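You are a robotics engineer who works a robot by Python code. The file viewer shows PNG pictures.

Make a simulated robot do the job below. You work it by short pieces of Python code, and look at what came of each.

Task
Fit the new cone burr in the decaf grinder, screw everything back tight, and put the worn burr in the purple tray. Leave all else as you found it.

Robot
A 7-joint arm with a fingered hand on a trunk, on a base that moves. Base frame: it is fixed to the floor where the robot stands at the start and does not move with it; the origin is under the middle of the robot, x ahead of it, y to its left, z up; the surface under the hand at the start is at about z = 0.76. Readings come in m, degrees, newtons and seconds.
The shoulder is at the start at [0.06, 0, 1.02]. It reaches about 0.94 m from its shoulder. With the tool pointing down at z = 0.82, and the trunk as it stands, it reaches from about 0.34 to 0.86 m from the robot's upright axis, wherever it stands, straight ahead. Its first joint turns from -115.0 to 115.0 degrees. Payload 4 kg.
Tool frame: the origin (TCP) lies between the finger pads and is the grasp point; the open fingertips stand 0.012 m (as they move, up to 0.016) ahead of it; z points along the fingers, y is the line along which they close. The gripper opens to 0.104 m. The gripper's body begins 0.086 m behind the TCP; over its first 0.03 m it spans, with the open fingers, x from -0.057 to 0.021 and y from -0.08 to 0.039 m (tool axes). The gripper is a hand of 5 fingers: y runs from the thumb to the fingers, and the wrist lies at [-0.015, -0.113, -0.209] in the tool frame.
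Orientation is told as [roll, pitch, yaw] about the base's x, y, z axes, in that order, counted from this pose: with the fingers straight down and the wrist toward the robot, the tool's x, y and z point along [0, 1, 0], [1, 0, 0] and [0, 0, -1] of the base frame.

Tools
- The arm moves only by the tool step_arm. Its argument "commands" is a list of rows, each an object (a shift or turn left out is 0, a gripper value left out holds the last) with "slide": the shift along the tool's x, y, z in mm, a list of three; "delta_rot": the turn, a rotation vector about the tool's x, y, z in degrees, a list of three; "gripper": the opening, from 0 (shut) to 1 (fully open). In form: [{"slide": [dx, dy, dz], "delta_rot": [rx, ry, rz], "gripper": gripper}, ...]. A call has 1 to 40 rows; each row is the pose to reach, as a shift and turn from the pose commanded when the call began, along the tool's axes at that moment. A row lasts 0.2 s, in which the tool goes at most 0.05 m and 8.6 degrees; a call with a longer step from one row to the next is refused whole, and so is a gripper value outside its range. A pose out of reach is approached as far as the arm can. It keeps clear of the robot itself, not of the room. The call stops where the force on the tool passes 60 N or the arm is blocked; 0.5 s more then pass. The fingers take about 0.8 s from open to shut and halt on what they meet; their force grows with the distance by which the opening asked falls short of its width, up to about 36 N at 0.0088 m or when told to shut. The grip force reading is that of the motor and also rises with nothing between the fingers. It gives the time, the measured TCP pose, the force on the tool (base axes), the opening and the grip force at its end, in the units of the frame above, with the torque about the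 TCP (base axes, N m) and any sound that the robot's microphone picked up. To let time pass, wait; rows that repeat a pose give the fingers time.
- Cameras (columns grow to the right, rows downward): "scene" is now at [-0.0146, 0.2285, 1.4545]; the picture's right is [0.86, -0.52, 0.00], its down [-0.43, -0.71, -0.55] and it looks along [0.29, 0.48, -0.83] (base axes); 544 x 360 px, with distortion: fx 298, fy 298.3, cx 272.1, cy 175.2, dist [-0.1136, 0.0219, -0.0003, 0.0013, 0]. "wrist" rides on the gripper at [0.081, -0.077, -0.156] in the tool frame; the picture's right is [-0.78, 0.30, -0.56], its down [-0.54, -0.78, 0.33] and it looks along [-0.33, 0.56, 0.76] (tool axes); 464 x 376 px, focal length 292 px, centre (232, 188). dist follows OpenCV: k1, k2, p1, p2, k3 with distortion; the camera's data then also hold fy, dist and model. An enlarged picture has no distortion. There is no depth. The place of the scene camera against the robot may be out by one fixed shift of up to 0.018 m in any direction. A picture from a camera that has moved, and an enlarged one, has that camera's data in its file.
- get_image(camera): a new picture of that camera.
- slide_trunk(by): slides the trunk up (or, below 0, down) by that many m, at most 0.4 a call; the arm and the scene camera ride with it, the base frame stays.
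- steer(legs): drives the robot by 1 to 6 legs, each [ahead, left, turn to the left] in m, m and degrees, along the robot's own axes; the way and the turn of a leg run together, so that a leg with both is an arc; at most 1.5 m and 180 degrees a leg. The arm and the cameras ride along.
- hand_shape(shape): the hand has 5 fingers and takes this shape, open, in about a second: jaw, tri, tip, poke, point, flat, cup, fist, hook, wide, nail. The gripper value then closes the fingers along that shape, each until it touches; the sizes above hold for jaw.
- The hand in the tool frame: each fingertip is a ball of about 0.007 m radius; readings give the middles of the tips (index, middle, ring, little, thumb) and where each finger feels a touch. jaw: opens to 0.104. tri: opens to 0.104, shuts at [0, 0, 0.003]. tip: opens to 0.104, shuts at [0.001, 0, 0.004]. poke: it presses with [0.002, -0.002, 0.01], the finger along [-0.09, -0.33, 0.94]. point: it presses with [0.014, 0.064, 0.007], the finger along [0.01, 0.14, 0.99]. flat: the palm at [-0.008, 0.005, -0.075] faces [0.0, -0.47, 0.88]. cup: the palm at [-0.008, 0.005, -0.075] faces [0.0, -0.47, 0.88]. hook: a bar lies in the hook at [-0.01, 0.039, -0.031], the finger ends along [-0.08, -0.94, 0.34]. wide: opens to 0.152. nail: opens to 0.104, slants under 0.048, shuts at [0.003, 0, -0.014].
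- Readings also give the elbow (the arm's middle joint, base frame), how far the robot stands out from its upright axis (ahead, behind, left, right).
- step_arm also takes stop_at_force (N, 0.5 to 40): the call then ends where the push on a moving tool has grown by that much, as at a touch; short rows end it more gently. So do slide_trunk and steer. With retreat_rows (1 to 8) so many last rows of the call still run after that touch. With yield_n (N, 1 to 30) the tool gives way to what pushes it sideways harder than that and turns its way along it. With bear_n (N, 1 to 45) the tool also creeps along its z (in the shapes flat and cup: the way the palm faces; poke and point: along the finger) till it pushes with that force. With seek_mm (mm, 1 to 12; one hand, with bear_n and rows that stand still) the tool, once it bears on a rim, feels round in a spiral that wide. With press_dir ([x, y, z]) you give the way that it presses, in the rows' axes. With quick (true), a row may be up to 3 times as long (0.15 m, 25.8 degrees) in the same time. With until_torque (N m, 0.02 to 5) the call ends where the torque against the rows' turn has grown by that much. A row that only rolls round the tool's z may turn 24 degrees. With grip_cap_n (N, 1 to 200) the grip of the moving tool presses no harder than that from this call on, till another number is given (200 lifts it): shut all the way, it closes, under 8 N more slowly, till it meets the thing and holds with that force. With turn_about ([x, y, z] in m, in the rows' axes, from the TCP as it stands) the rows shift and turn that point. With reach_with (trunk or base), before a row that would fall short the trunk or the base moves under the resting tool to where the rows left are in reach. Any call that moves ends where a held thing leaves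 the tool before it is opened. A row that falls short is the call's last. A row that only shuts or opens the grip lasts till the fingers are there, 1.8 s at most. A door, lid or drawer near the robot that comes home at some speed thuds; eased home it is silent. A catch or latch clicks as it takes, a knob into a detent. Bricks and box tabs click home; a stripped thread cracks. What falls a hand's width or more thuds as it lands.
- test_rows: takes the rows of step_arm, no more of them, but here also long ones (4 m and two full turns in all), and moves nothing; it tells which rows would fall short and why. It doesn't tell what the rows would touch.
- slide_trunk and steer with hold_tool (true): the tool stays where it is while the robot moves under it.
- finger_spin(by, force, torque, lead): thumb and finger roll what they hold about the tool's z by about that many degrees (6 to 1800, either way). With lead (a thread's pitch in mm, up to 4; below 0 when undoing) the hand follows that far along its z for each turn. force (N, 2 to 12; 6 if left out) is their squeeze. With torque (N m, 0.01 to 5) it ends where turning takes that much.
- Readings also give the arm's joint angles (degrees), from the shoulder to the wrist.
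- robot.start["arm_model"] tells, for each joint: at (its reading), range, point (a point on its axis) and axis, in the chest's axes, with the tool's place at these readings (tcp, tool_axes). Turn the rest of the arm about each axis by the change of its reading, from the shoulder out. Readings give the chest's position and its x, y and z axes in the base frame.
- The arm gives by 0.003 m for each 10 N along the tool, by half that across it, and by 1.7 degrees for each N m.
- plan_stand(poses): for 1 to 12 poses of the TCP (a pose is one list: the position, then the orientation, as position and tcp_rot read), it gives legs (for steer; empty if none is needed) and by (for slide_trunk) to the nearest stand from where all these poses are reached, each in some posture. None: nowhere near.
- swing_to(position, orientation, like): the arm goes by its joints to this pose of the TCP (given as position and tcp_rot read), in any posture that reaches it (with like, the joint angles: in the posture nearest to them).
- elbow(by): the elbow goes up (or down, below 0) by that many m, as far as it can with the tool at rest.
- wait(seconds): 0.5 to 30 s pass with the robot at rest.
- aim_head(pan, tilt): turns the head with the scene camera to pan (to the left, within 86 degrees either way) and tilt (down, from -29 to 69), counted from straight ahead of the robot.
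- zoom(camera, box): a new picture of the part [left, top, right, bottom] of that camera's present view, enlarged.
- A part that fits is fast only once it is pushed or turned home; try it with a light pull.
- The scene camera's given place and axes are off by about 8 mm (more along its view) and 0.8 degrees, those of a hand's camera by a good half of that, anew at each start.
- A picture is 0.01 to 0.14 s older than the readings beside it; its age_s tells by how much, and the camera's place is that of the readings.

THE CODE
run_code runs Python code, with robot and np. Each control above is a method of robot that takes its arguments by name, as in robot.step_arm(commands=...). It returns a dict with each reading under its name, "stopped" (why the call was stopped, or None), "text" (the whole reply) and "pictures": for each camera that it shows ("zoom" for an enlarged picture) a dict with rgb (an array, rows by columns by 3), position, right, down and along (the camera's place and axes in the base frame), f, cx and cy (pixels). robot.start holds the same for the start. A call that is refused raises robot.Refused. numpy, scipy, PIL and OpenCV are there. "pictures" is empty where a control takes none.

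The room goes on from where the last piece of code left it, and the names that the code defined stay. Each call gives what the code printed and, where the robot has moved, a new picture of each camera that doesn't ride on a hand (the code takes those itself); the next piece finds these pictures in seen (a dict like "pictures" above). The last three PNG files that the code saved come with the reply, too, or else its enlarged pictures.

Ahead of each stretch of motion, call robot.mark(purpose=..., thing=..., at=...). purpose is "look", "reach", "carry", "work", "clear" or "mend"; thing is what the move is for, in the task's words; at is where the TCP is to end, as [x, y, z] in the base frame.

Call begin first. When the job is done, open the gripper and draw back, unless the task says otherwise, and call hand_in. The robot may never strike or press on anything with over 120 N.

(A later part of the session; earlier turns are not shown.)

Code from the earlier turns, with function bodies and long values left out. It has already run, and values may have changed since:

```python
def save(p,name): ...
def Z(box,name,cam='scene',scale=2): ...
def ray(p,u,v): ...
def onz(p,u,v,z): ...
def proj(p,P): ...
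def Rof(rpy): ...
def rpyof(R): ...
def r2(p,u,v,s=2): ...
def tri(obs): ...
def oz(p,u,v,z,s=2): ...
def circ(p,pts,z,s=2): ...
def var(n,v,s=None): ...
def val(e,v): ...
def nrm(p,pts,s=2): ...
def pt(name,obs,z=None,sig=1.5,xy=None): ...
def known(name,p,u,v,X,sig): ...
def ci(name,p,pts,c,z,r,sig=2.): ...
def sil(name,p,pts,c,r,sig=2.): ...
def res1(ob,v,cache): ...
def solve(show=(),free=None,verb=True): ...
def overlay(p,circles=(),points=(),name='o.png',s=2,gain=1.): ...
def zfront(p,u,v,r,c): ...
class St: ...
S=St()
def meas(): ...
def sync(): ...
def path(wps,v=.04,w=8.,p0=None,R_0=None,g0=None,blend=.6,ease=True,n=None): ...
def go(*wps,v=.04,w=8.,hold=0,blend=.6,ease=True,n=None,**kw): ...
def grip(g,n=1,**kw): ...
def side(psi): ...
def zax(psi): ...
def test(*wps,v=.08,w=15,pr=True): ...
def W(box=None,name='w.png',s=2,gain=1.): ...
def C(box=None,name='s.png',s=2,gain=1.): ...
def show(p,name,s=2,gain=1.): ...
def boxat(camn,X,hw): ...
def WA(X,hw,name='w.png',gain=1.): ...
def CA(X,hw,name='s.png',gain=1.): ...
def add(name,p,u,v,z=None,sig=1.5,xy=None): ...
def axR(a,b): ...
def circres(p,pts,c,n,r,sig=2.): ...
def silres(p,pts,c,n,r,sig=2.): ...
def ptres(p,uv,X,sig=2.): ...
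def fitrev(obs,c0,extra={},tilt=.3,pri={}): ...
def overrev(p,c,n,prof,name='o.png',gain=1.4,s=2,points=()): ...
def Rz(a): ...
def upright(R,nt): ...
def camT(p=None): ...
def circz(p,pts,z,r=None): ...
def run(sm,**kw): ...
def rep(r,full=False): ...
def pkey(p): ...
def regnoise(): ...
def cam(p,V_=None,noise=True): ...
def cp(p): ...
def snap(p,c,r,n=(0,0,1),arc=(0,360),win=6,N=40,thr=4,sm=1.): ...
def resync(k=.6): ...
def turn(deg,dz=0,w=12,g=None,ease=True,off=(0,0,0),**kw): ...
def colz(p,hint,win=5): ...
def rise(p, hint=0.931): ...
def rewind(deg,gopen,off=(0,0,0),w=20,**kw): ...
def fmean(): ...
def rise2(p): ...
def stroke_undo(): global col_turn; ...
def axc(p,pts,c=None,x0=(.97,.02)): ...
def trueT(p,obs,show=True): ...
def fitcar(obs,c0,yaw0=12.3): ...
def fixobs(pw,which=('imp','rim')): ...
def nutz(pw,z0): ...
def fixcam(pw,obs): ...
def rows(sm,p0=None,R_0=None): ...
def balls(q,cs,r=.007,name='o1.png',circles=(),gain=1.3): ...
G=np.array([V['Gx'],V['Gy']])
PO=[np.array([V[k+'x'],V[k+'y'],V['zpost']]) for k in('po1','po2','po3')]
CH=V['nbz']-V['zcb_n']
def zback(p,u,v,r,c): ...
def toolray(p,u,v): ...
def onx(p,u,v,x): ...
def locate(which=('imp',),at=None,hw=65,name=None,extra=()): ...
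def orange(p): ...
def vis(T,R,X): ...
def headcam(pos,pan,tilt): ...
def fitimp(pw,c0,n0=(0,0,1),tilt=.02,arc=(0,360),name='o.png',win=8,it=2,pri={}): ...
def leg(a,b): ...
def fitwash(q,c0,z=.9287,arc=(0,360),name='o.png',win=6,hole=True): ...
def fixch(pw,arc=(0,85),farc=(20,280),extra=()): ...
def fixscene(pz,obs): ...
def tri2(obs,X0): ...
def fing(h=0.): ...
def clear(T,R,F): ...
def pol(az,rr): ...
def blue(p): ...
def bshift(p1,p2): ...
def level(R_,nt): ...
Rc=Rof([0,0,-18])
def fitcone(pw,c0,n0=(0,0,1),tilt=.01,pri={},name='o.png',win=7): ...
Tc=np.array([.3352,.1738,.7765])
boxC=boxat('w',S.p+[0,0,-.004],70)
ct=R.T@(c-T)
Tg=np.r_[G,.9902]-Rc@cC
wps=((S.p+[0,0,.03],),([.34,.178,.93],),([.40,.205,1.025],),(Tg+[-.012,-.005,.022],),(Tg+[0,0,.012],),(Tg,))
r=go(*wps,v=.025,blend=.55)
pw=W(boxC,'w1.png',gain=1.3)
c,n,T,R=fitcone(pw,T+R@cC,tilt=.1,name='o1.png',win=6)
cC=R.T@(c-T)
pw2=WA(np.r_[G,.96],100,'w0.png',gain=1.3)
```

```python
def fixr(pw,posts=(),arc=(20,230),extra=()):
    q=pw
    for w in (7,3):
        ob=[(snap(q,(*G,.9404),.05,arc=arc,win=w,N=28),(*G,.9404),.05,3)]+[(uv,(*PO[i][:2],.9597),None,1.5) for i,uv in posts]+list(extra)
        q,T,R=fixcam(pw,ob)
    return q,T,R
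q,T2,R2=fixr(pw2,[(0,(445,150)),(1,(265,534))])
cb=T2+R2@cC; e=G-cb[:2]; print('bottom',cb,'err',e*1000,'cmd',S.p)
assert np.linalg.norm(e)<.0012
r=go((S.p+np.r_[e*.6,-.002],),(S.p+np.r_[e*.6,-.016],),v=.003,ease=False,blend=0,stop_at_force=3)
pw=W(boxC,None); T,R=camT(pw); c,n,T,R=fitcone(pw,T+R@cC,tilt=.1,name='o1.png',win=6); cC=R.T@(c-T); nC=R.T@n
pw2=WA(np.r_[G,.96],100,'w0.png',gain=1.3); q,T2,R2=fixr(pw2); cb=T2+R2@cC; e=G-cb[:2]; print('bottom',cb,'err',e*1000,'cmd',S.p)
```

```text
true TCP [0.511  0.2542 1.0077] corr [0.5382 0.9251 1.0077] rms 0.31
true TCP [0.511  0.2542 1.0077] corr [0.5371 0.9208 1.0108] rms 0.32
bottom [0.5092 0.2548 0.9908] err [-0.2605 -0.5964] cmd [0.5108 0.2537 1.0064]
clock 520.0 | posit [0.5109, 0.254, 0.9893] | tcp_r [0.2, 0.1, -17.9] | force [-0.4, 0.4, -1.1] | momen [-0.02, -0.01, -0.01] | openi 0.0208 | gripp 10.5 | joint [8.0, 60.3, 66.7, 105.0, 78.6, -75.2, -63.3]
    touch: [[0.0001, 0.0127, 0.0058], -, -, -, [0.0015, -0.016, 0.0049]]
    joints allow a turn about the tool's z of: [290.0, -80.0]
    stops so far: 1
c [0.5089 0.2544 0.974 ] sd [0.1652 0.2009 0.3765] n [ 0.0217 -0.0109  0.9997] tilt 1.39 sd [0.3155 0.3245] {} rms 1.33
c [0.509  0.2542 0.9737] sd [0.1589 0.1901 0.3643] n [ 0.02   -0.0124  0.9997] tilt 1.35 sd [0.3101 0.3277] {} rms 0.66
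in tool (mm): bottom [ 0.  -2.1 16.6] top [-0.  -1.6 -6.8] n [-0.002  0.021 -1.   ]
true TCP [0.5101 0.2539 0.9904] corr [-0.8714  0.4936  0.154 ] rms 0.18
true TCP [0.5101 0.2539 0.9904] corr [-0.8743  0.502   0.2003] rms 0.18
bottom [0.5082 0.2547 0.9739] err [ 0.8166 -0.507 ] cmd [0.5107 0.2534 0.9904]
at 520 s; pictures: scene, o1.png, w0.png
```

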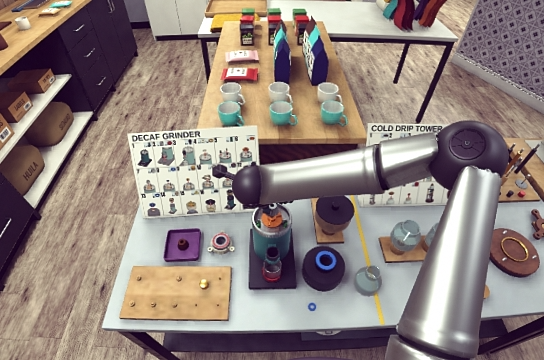

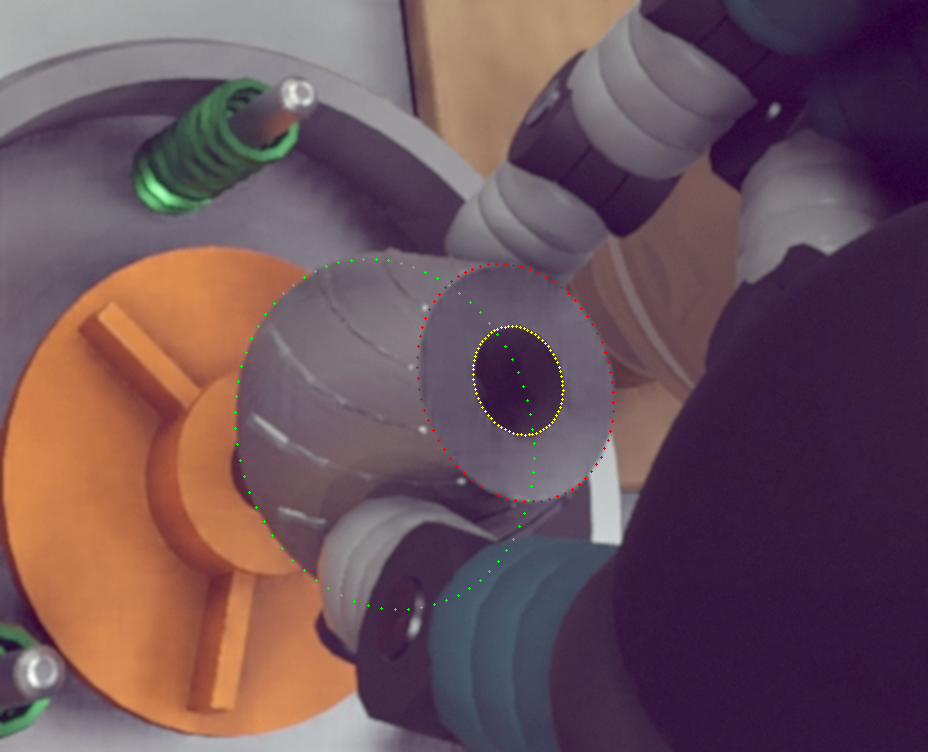

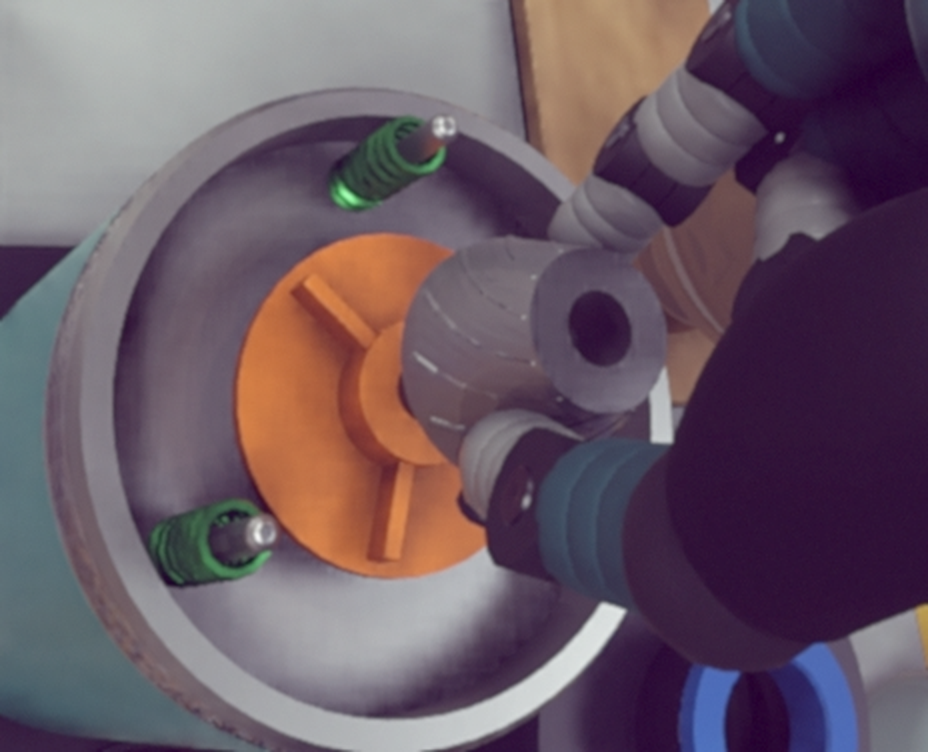

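```python
d=np.array([.0004,-.0003,0])
r=go((S.p+d+[0,0,-.001],),(np.r_[(S.p+d)[:2],.958],),v=.003,ease=False,blend=0,stop_at_force=5); print(S.p)
pw2=WA(np.r_[G,.96],85,'w0.png',gain=1.3); q,T2,R2=fixr(pw2); c,n,T,R=fitcone(q,T2+R2@cC,tilt=.03,name='o1.png',win=6)
```

```text
clock 523.0 | posit [0.512, 0.2528, 0.9634] | tcp_r [0.2, 0.1, -17.9] | force [-0.7, 0.1, 0.9] | momen [-0.01, 0.0, -0.01] | openi 0.0216 | gripp 10.4 | joint [6.7, 62.9, 63.6, 104.9, 75.6, -73.8, -60.9]
    touch: [[0.0016, 0.0124, 0.005], -, -, -, [0.0009, -0.0167, 0.0052]]
    joints allow a turn about the tool's z of: [300.0, -70.0]
    stops so far: 1
    stopped in row 11: the force on the tool changed by as much as was asked; the commanded pose now lies on the row's line, as far along as the tool got
[0.5111 0.2531 0.9634]
true TCP [0.5111 0.2532 0.9628] corr [ 0.3129 -0.2143  1.2236] rms 0.29
true TCP [0.5111 0.2532 0.9628] corr [ 0.3043 -0.2104  1.2145] rms 0.3
c [0.509  0.2545 0.9464] sd [0.2241 0.2875 0.6023] n [ 0.0027 -0.0137  0.9999] tilt 0.8 sd [0.4538 0.4299] {} rms 2.37
c [0.5088 0.2545 0.9466] sd [0.2083 0.2588 0.5432] n [ 0.0069 -0.0091  0.9999] tilt 0.65 sd [0.4214 0.3989] {} rms 0.68
in tool (mm): bottom [ 0.6 -2.5 16.1] top [ 0.5 -2.3 -7.3] n [-0.003  0.008 -1.   ]
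at 523 s; pictures: scene, w0.png, o1.png
```

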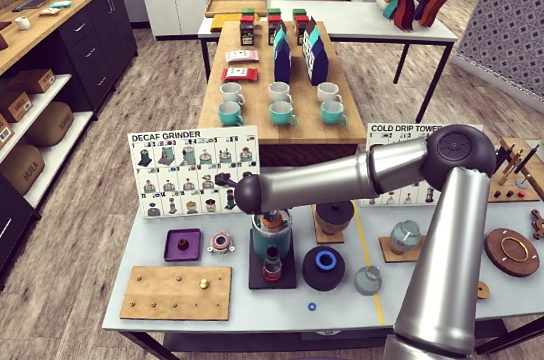

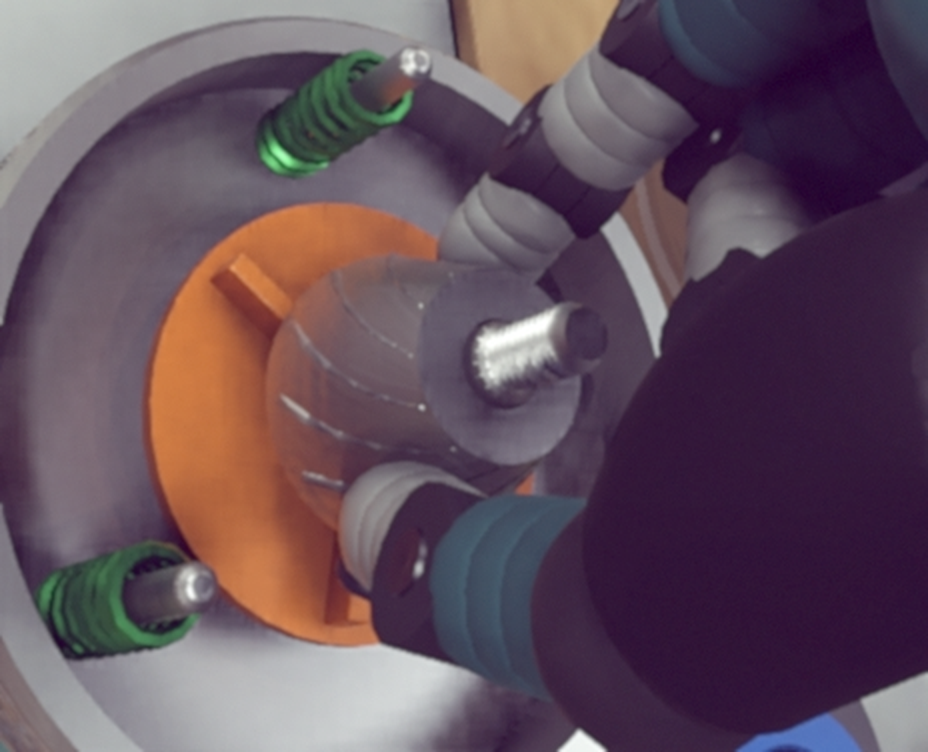

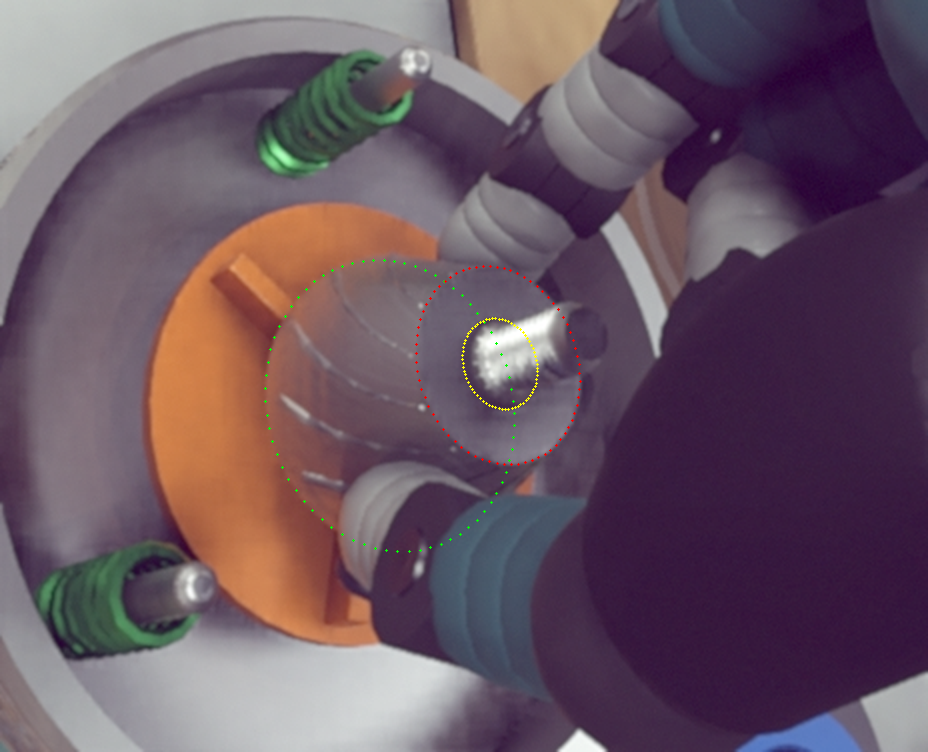

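```python
Ww=np.array([.3495,.1065,.7647]); Rw=Rof([0,0,-50]); Tw=Ww-Rw@[.003,-.0005,0]; Tw[2]=.756
robot.mark(purpose='mend',thing='dropped washer',at=[float(x) for x in Tw])
r=grip(.33)
r=go((S.p+[0,0,.04],None,.36),(S.p+[-.03,-.015,.065],None,.5),v=.02); assert not r['stopped']
r=rep(robot.hand_shape(shape='nail')); S.g=1.
wps=(([.39,.16,1.0],Rof([0,0,-35]),.6),(Tw+[0,.005,.16],Rw,.35),(Tw+[0,0,.05],Rw,.3),(Tw+[0,0,.012],Rw,.3))
sm,t=test(*wps,(Tw-[0,0,.004],)); assert 'every row' in t
r=go(*wps,v=.035,blend=.45,grip_cap_n=200); assert not r['stopped'] and 'out of reach' not in r['text']; print(r['fingertips'])
pw=WA(Ww,65,'w0.png',gain=1.4)
pz=CA(np.r_[G,.95],25,'c1.png',gain=1.2)
```

```text
clock 524.4 | posit [0.512, 0.2526, 0.9631] | tcp_r [0.2, 0.1, -17.9] | force [-0.1, 0.3, -0.5] | momen [-0.01, 0.01, -0.02] | openi 0.0346 | gripp 0.0 | joint [6.7, 62.9, 63.6, 104.9, 75.5, -73.8, -60.8]
    mean force: [0.0, 0.06, 0.15]
    joints allow a turn about the tool's z of: [300.0, -70.0]
    stops so far: 1
clock 526.2 | posit [0.4803, 0.2379, 1.0268] | tcp_r [0.2, 0.2, -17.9] | force [-0.2, -0.4, 0.6] | momen [0.0, -0.02, 0.02] | openi 0.0507 | gripp 0.1 | joint [12.5, 54.1, 71.8, 111.2, 83.7, -76.4, -63.1]
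    joints allow a turn about the tool's z of: [290.0, -80.0]
    stops so far: 1
clock 527.1 | posit [0.4804, 0.2379, 1.0268] | tcp_r [0.2, 0.1, -17.9] | force [-0.7, 0.6, 0.3] | momen [0.01, -0.01, 0.0] | openi 0.0971 | gripp 0.0 | joint [12.5, 54.2, 71.8, 111.1, 83.6, -76.5, -63.1]
    stops so far: 1
5 every row is in reach

clock 530.3 | posit [0.3499, 0.1059, 0.7667] | tcp_r [0.1, 0.1, -49.7] | force [-0.8, 0.4, -0.5] | momen [0.02, 0.01, 0.0] | openi 0.0312 | gripp 0.1 | joint [2.7, 83.5, 38.7, 122.1, 61.6, -80.9, -1.3]
    joints allow a turn about the tool's z of: [220.0, -360.0]
    stops so far: 1
[[0.0019, 0.0232, -0.0138], [-0.0095, -0.0038, -0.0467], [-0.024, -0.0072, -0.0556], [-0.0377, -0.008, -0.0625], [0.0013, -0.0231, -0.0153]]
at 530 s; pictures: scene, w0.png, c1.png
```

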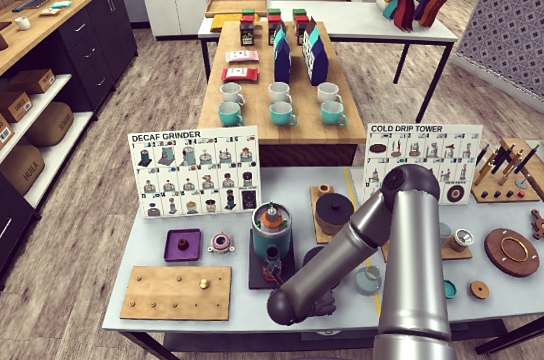

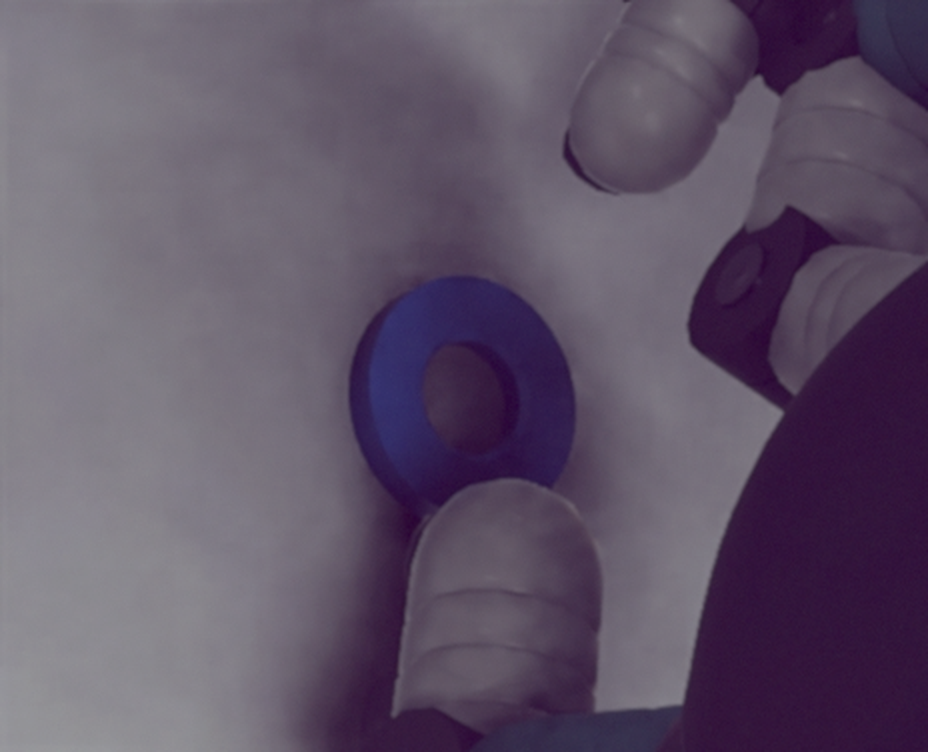

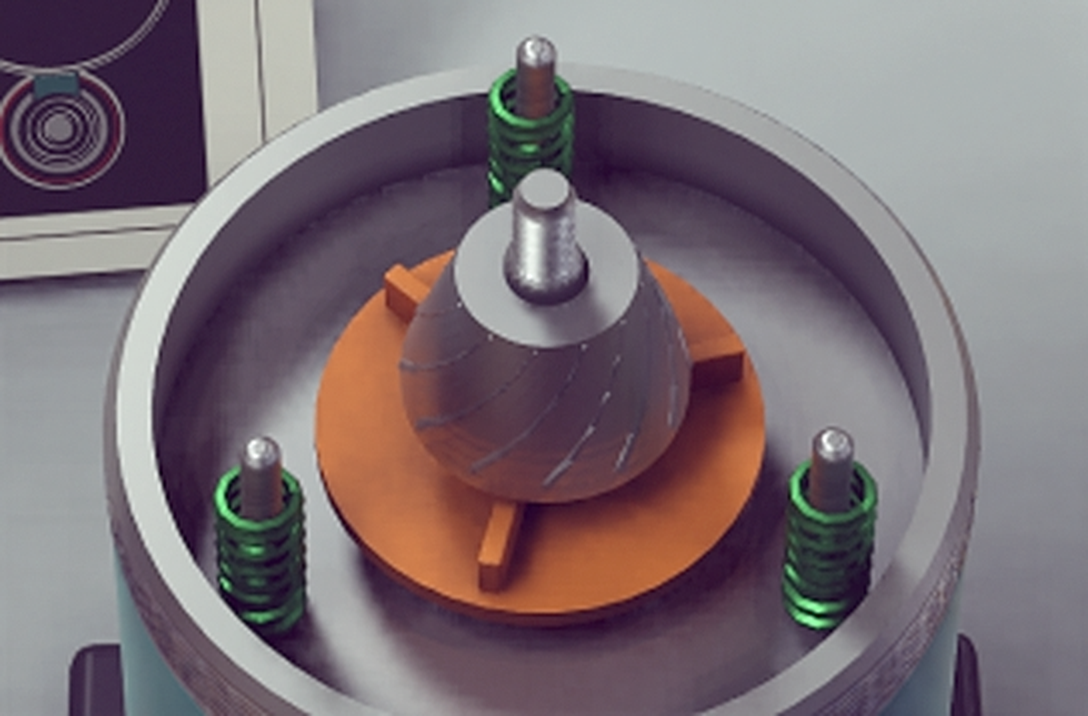

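```python
qs=fixscene(pz,[((545,189),(*G,.9862)),((537,53),(*PO[0][:2],.9597)),((833,443),(*PO[2][:2],.9597)),((261,453),(*PO[1][:2],.9597))])
print('cone top',axc(qs,snap(qs,(*G,.9687),.0116,arc=(90,290),win=6,N=20),x0=(.9687,.0116)))
def fitw2(pw,c0,n0=(0,0,1),tilt=.01,pri={},name='o.png',win=6,arc=(0,360)):
    c,n=np.array(c0,float),np.array(n0,float); az=np.degrees(np.arctan2(*(np.array(pw['position'])[:2]-c[:2])[::-1]))
    bl=blue(pw)
    def ok(P): return np.array([a for a in P if bl[max(int(a[1]/2)-3,0):int(a[1]/2)+4,max(int(a[0]/2)-3,0):int(a[0]/2)+4].max()>.6])
    for w in (win,3):
        obs=[('c',pw,ok(snap(pw,c-.0037*n,.0116,n=n,arc=(az-60,az+60),win=min(w,4),N=14,thr=3)),-.0037,.0116),('c',pw,ok(snap(pw,c,.0116,n=n,arc=(az+100,az+260),win=w,N=20,thr=3)),0,.0116),('c',pw,ok(snap(pw,c,.0056,n=n,arc=(az-80,az+80),win=w,N=12,thr=3)),0,.0056)]
        c,n,_=fitrev([o for o in obs if len(o[2])],c,tilt=tilt,pri=pri)
    overrev(pw,c,n,[(0,.0116),(0,.0056),(-.0037,.0116)],name=name,gain=1.6)
    T,R=camT(pw); print('in tool (mm): top',(R.T@(c-T)*1000).round(1),'n',(R.T@n).round(3)); return c,n,T,R
c,n,T,R=fitw2(pw,oz(cp(pw),472,397,.764),pri={'z':(.764,.0008)}); print(T,S.p)
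```

```text
scene shift [-0.5957 -0.0999  0.9353] rms 0.2
cone top (array([0.9692, 0.0115]), np.float64(0.7))
c [0.3475 0.1052 0.7632] sd [0.0608 0.3671 0.5424] n [0.0008 0.0034 1.    ] tilt 0.2 sd [0.4629 0.4824] {} rms 0.53
c [0.3475 0.1052 0.7632] sd [0.0642 0.3812 0.5596] n [0.0024 0.0028 1.    ] tilt 0.21 sd [0.4668 0.4903] {} rms 0.53
in tool (mm): top [-0.6 -0.4  5.1] n [ 0.005 -0.005 -1.   ]
[0.3483 0.1052 0.7683] [0.3475 0.1042 0.768 ]
at 530 s; pictures: o.png
```

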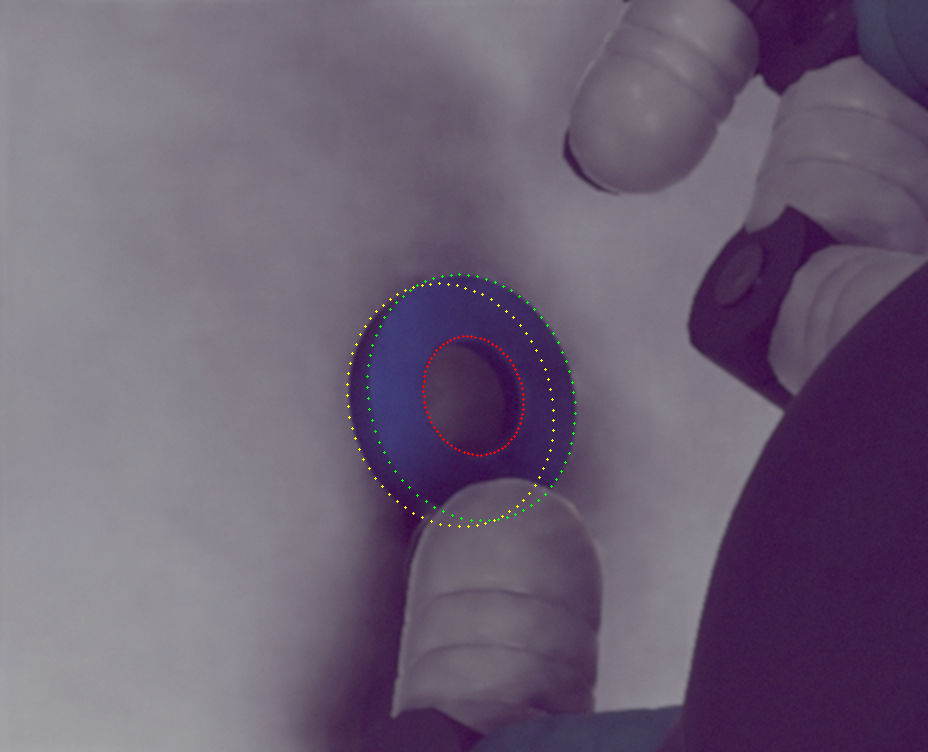

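```python
tg=S.p+S.R@[-.0028,0,0]; tg[2]=.7575; Rk_=S.R.copy()
r=go((tg+[0,0,.004],),(tg,),v=.004,ease=False,blend=0)
r=run([(S.p,S.R,S.g)]*5,bear_n=3); print(r['fingertips']); S.p[:2]=tg[:2]; S.R=Rk_
T,R=camT(); boxW=boxat('w',T+R@[.002,0,-.009],60); pw=W(boxW,'w0.png',gain=1.5)
c,n,T,R=fitw2(pw,c,pri={'z':(.7635,.0008)}); print(T,S.p)
```

```text
clock 531.4 | posit [0.345, 0.103, 0.756] | tcp_r [0.1, 0.2, -49.7] | force [0.5, -0.5, 0.0] | momen [-0.01, 0.0, 0.0] | openi 0.0312 | gripp 0.1 | joint [2.3, 85.1, 37.3, 121.3, 60.2, -80.6, -0.3]
    joints allow a turn about the tool's z of: [220.0, -360.0]
    stops so far: 1
clock 532.6 | posit [0.3461, 0.1006, 0.7524] | tcp_r [0.2, 0.1, -49.7] | force [0.2, 0.7, 2.2] | momen [-0.06, -0.02, 0.01] | openi 0.0315 | gripp 0.1 | joint [2.2, 85.5, 36.9, 121.0, 59.7, -80.5, -0.1]
    mean force: [0.09, -0.09, 0.28]
    touch: [[0.0052, 0.0201, -0.0067], -, -, -, -]
    joints allow a turn about the tool's z of: [220.0, -360.0]
    stops so far: 1
[[0.0019, 0.0232, -0.0138], [-0.0095, -0.0038, -0.0467], [-0.024, -0.0072, -0.0556], [-0.0377, -0.008, -0.0625], [0.0013, -0.0231, -0.0153]]
c [0.348  0.1054 0.7627] sd [0.0699 0.3944 0.5338] n [-0.0067  0.0067  1.    ] tilt 0.54 sd [0.4669 0.5172] {} rms 0.72
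c [0.348  0.1055 0.7627] sd [0.0531 0.356  0.4944] n [-0.0052  0.0076  1.    ] tilt 0.53 sd [0.4619 0.4762] {} rms 0.73
in tool (mm): top [ 3.6 -1.7 -9.9] n [ 0.004 -0.013 -1.   ]
[0.3464 0.1019 0.7528] [0.3454 0.1024 0.7524]
at 533 s; pictures: scene, w0.png, o.png
```

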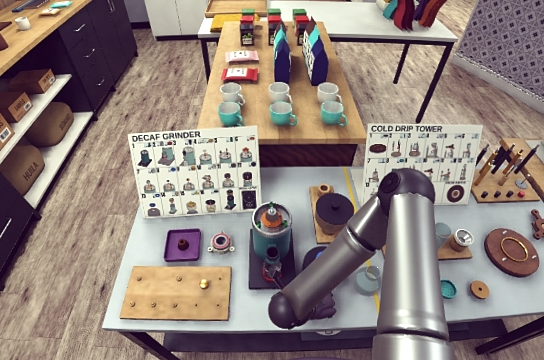

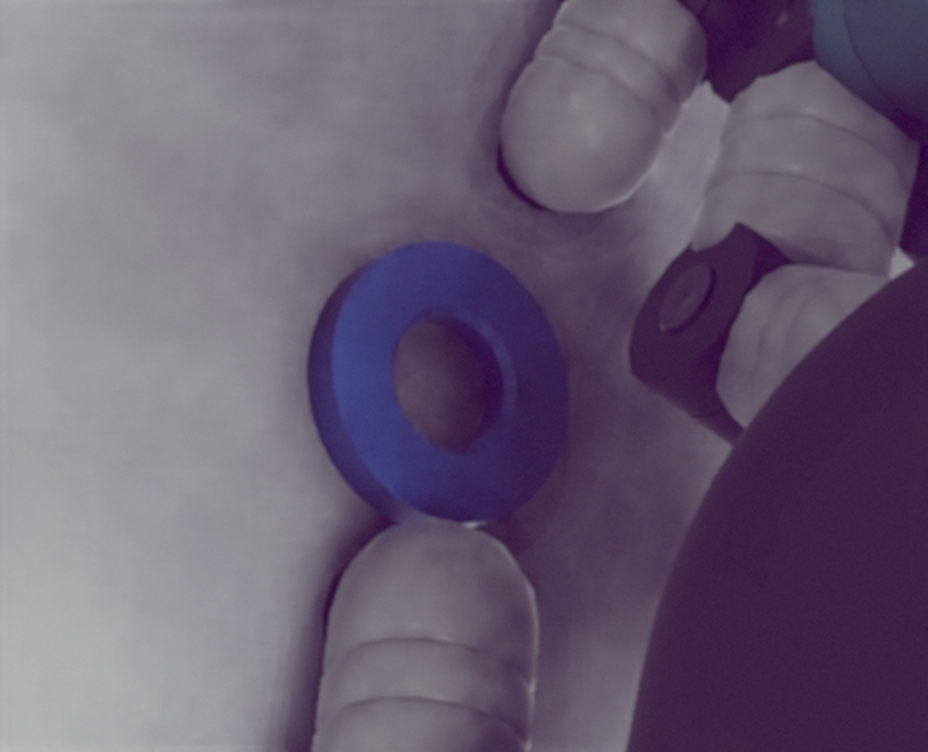

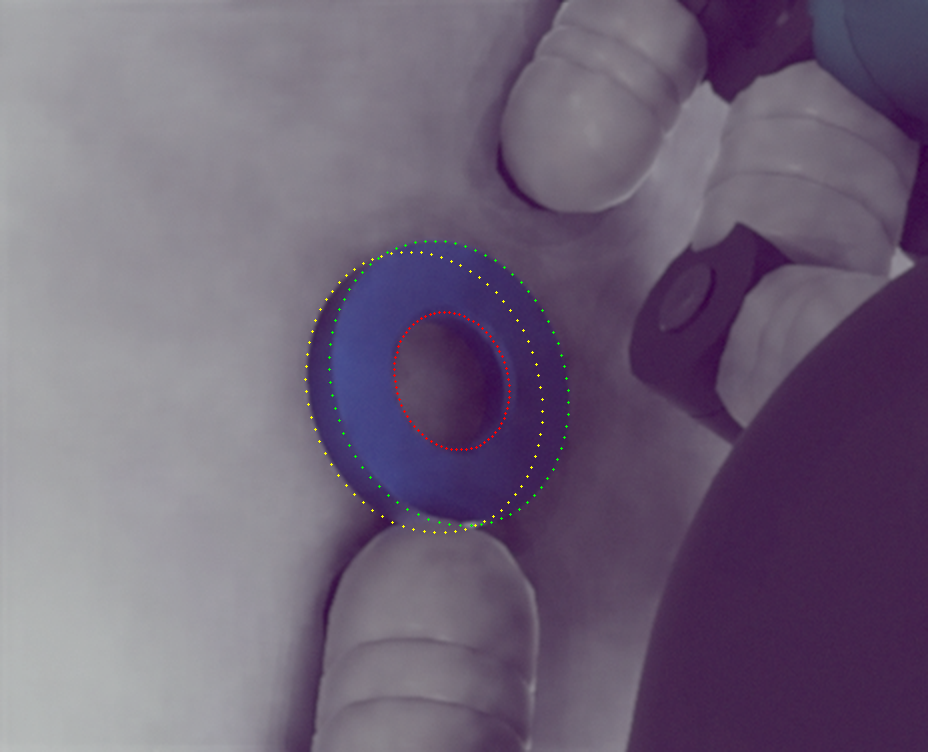

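```python
r=run([(S.p,S.R,S.g)]*2+[(S.p,S.R,0)]*4,bear_n=4,grip_cap_n=5); print(r['fingertips']); S.p[:2]=tg[:2]; S.R=Rk_
r=run([(S.p+[0,0,z],S.R,0) for z in (.003,.008,.016,.024,.027)]); print(r['fingertips'])
pw=W(boxW,'w0.png',gain=1.5); T,R=camT(pw); c,n,T,R=fitw2(pw,T+R@[.003,-.0005,-.0105],tilt=.1,win=8)
```

```text
clock 534.4 | posit [0.3468, 0.1023, 0.7537] | tcp_r [0.2, 0.0, -49.7] | force [1.4, -0.5, 5.2] | momen [-0.02, -0.03, 0.01] | openi 0.0178 | gripp 4.9 | joint [2.2, 85.5, 36.9, 120.9, 59.8, -80.5, -0.1]
    mean force: [0.4, -0.91, 4.32]
    touch: [[0.0048, 0.0125, -0.0079], -, -, -, [0.0025, -0.0152, -0.0108]]
    joints allow a turn about the tool's z of: [220.0, -360.0]
    stops so far: 1
[[0.0029, 0.011, -0.0137], [-0.0095, -0.0038, -0.0467], [-0.024, -0.0072, -0.0556], [-0.0377, -0.008, -0.0625], [0.002, -0.0226, -0.0153]]
clock 535.8 | posit [0.3469, 0.103, 0.7793] | tcp_r [0.2, 0.2, -49.7] | force [-0.2, 0.3, 0.0] | momen [-0.01, 0.03, -0.01] | openi 0.016 | gripp 5.1 | joint [3.1, 81.6, 39.2, 123.9, 62.5, -80.9, -1.1]
    touch: [[-0.0001, 0.0076, -0.0079], -, -, -, [0.0009, -0.0135, -0.0064]]
    joints allow a turn about the tool's z of: [270.0, -360.0]
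    stops so far: 1
[[0.0036, 0.0124, -0.0142], [-0.0084, -0.0032, -0.0569], [-0.0251, -0.0064, -0.0638], [-0.037, -0.0052, -0.0693], [0.003, -0.0186, -0.0145]]
c [0.3478 0.1037 0.7828] sd [0.1645 1.1681 1.7708] n [-0.0159 -0.0038  0.9999] tilt 0.94 sd [5.6232 3.4664] {} rms 0.08
c [0.3478 0.1045 0.7838] sd [0.1401 1.2708 1.9027] n [-0.0101 -0.0601  0.9981] tilt 3.49 sd [1.324  2.3828] {} rms 0.64
in tool (mm): top [ 2.5 -0.3 -6. ] n [-0.044  0.035 -0.998]
at 536 s; pictures: scene, w0.png, o.png
```

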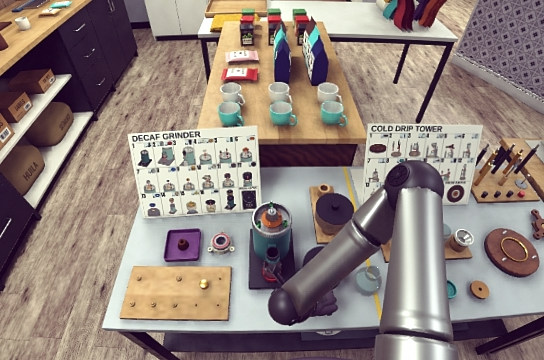

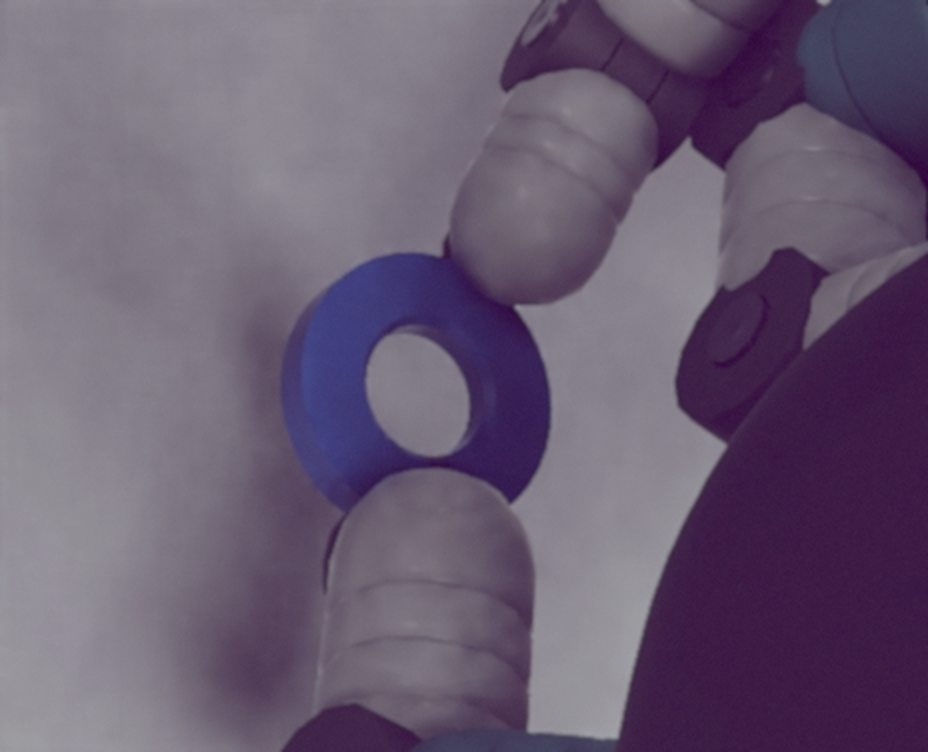

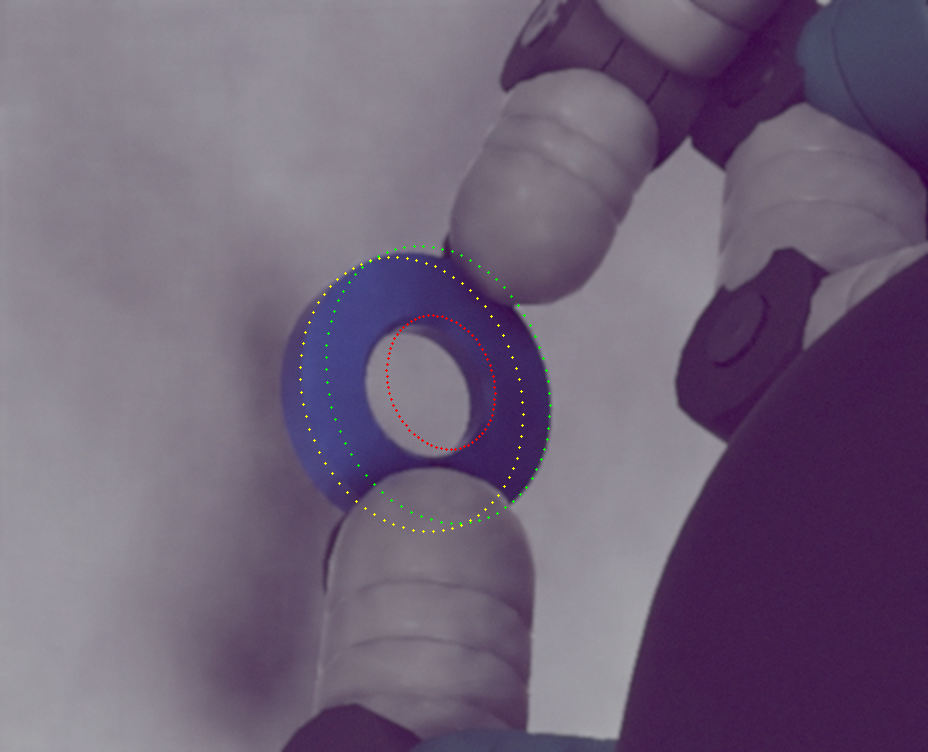

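```python
obs=[('c',pw,[(301,390),(310,330),(345,281),(400,254),(530,330),(550,400),(540,460),(515,500),(320,460)],0,.0116),('c',pw,[(282,390),(290,340),(295,450),(325,497)],-.0037,.0116),('c',pw,[(366,385),(378,343),(435,459),(385,435)],0,.0056)]
c,n,_=fitrev(obs,c,tilt=.5,pri={'z':(T[2]+.0085,.001)})
c,n,T,R=fitw2(pw,c,n,tilt=.5,win=3,pri={'z':(T[2]+.0085,.001)})
p1=pw; r=rep(robot.wait(seconds=2.)); p2=W(boxW,'w1.png',gain=1.5); print(bshift(p1,p2))
c,n,T,R=fitw2(p2,c,n,tilt=.5,win=3,pri={'z':(T[2]+.0085,.001)},name='o1.png')
```

```text
c [0.3477 0.1065 0.7844] sd [0.0836 0.6559 0.9447] n [0.0077 0.0951 0.9954] tilt 5.47 sd [1.1356 1.5802] {} rms 0.75
c [0.3479 0.1066 0.7846] sd [0.0549 0.4393 0.6382] n [0.0724 0.0784 0.9943] tilt 6.13 sd [0.8207 0.9654] {} rms 0.39
c [0.3479 0.1066 0.7845] sd [0.0551 0.4467 0.6487] n [0.0791 0.0758 0.994 ] tilt 6.29 sd [0.8182 0.93  ] {} rms 0.43
in tool (mm): top [ 3.9 -1.8 -6.7] n [ 0.112 -0.011 -0.994]
clock 537.8 | posit [0.3468, 0.1028, 0.7792] | tcp_r [0.1, 0.2, -49.7] | force [0.1, -0.5, -0.3] | momen [-0.01, 0.03, 0.01] | openi 0.016 | gripp 5.3 | joint [3.1, 81.6, 39.1, 123.9, 62.5, -80.9, -1.1]
    mean force: [0.1, -0.06, 0.0]
    touch: [[0.0006, 0.0066, -0.0081], -, -, -, [0.0005, -0.0142, -0.0076]]
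    stops so far: 1
[-0.0569  0.0124]
c [0.3478 0.1065 0.7843] sd [0.0555 0.4496 0.6542] n [0.0952 0.0821 0.9921] tilt 7.22 sd [0.8295 0.9273] {} rms 0.53
c [0.3478 0.1065 0.7842] sd [0.0559 0.452  0.6575] n [0.0937 0.0827 0.9922] tilt 7.18 sd [0.8318 0.9231] {} rms 0.52
in tool (mm): top [ 3.9 -1.8 -6.6] n [ 0.127 -0.007 -0.992]
at 538 s; pictures: scene, o.png, w1.png, o1.png
```

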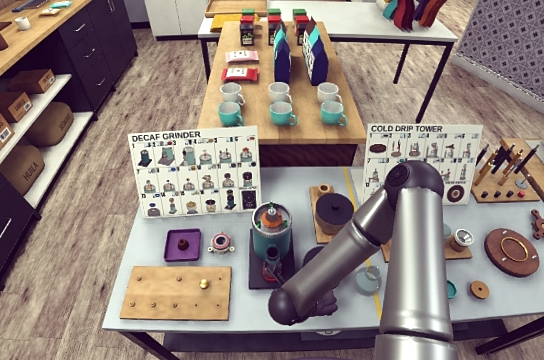

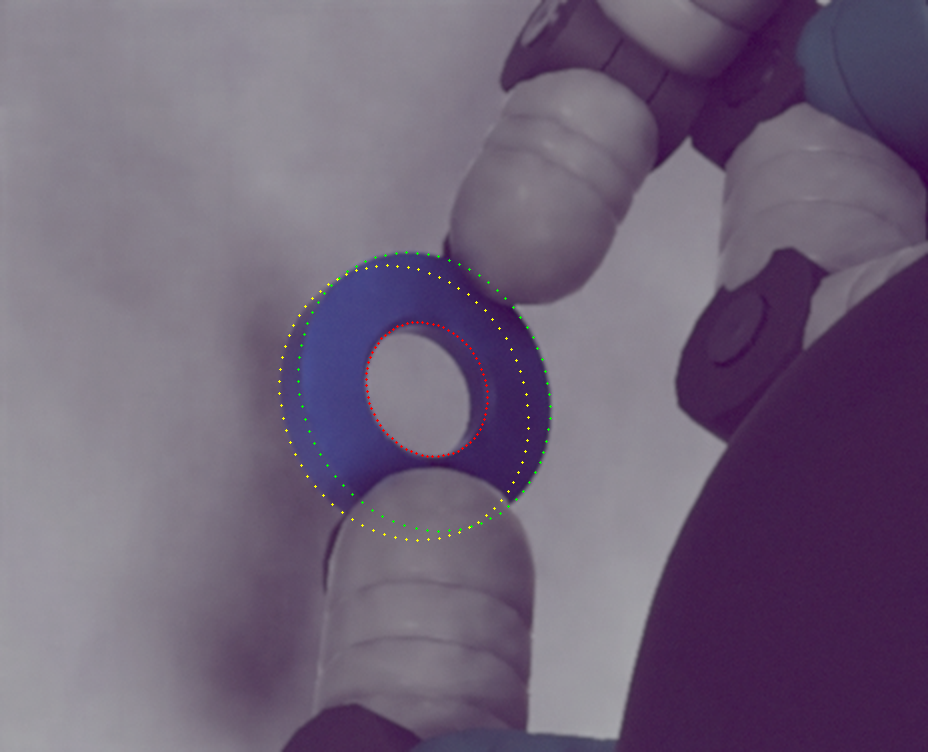

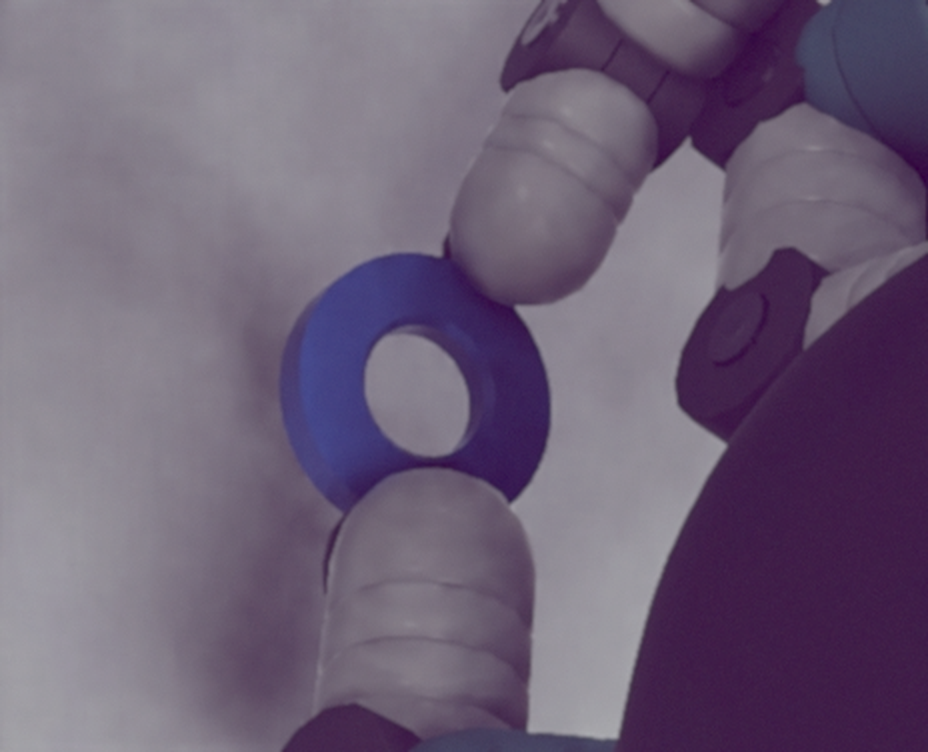

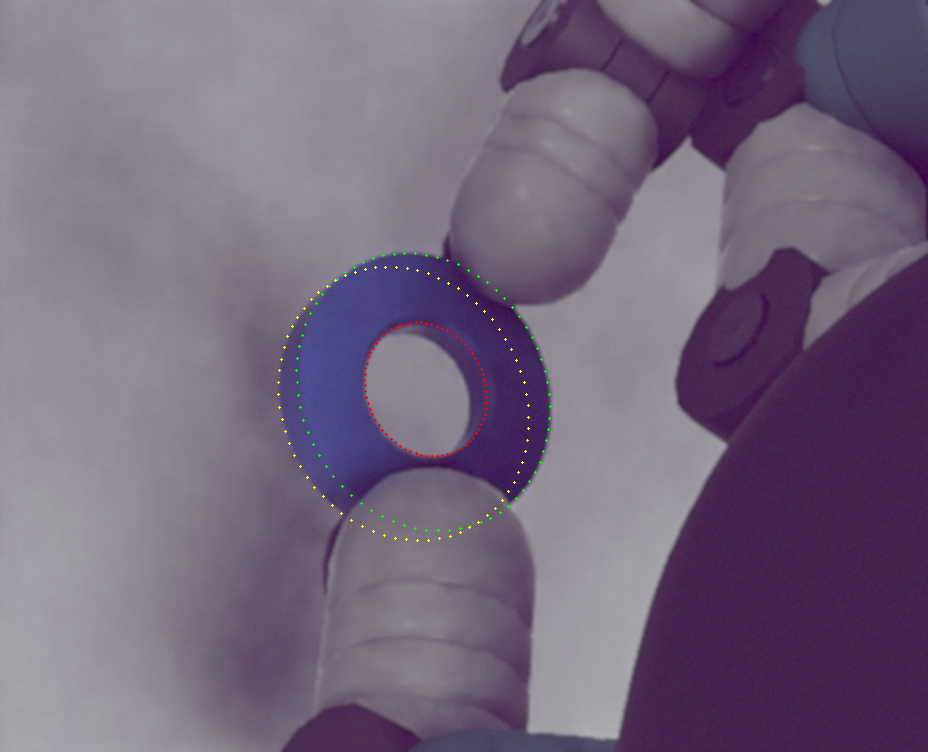

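```python
robot.mark(purpose='mend',thing='dropped washer',at=[float(x) for x in tg])
r=go((np.r_[S.p[:2],.7545],),v=.006)
r=run([(S.p,S.R,.29)],grip_cap_n=200)
pw=W(boxW,None,gain=1.5); T,R=camT(pw); c,n,T,R=fitw2(pw,T+R@[.0048,-.0033,-.009],pri={'z':(.7632,.0006)},win=8,name='o1.png')
ct=R.T@(c-T); sh=S.R@np.array([(ct[0]-.001)*.9,(ct[1]+.001)*.7,0]); print(sh)
r=run([(S.p+sh*.6+[0,0,.001],S.R,.29),(S.p+sh+[0,0,.0005],S.R,.29),(S.p+sh,S.R,.29)]); tg=S.p.copy()
r=run([(S.p,S.R,S.g)]*4,bear_n=3); print(r['fingertips']); S.p[:2]=tg[:2]; S.R=Rk_
pw=W(boxW,'w0.png',gain=1.5); c,n,T,R=fitw2(pw,c,pri={'z':(.7632,.0006)},win=8)
```

```text
clock 539.3 | posit [0.3453, 0.102, 0.7545] | tcp_r [0.2, 0.2, -49.7] | force [-0.5, -0.3, 5.0] | momen [0.02, -0.01, 0.03] | openi 0.0168 | gripp 5.2 | joint [1.8, 85.0, 36.7, 121.1, 60.2, -80.1, 0.2]
    touch: [[0.0001, 0.0062, -0.0083], -, -, -, [0.0028, -0.014, -0.0075]]
    joints allow a turn about the tool's z of: [220.0, -360.0]
    stops so far: 1
clock 541.5 | posit [0.3462, 0.1013, 0.754] | tcp_r [0.1, 0.2, -49.7] | force [-0.3, 0.4, 0.8] | momen [0.01, 0.02, -0.01] | openi 0.0308 | gripp 0.0 | joint [1.8, 85.1, 36.6, 121.1, 60.1, -79.9, 0.2]
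    mean force: [0.07, 0.23, 0.48]
    joints allow a turn about the tool's z of: [220.0, -360.0]
    stops so far: 1
c [0.3478 0.1069 0.7632] sd [0.0568 0.3329 0.451 ] n [0.0007 0.0128 0.9999] tilt 0.73 sd [0.4669 0.4707] {} rms 0.64
c [0.3478 0.1062 0.7624] sd [0.0543 0.3334 0.4676] n [-0.0002  0.0069  1.    ] tilt 0.4 sd [0.4464 0.4662] {} rms 0.79
in tool (mm): top [ 4.4 -2.6 -9.3] n [ 0.007 -0.01  -1.   ]
[0.0016 0.0028 0.    ]
clock 542.4 | posit [0.3484, 0.1058, 0.752] | tcp_r [0.1, 0.2, -49.7] | force [0.2, 0.0, 0.4] | momen [0.0, 0.02, 0.03] | openi 0.0309 | gripp 0.0 | joint [1.5, 85.1, 36.9, 120.5, 60.5, -79.9, -0.3]
    touch: [[0.0056, 0.0184, -0.0081], -, -, -, -]
    joints allow a turn about the tool's z of: [220.0, -360.0]
    stops so far: 1
clock 543.4 | posit [0.3489, 0.1058, 0.7522] | tcp_r [0.2, 0.1, -49.7] | force [-0.3, -0.1, 1.4] | momen [-0.04, -0.05, -0.02] | openi 0.0301 | gripp 0.0 | joint [1.4, 85.1, 36.9, 120.4, 60.6, -80.0, -0.2]
    mean force: [0.29, 0.01, 2.55]
    touch: [[0.0057, 0.0177, -0.0074], -, -, -, -]
    joints allow a turn about the tool's z of: [220.0, -360.0]
    stops so far: 1
[[0.0024, 0.0216, -0.014], [-0.009, -0.004, -0.048], [-0.025, -0.0067, -0.0554], [-0.0376, -0.0081, -0.0617], [0.0033, -0.0235, -0.0152]]
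c [0.3476 0.1059 0.7626] sd [0.0588 0.3509 0.4665] n [-0.0023  0.0108  0.9999] tilt 0.63 sd [0.4687 0.4663] {} rms 0.84
c [0.3476 0.1057 0.7624] sd [0.0603 0.3642 0.488 ] n [-0.0005  0.0093  1.    ] tilt 0.53 sd [0.4676 0.464 ] {} rms 0.82
in tool (mm): top [ 0.1 -1.5 -9.7] n [ 0.008 -0.011 -1.   ]
at 543 s; pictures: scene, o1.png, w0.png, o.png
```

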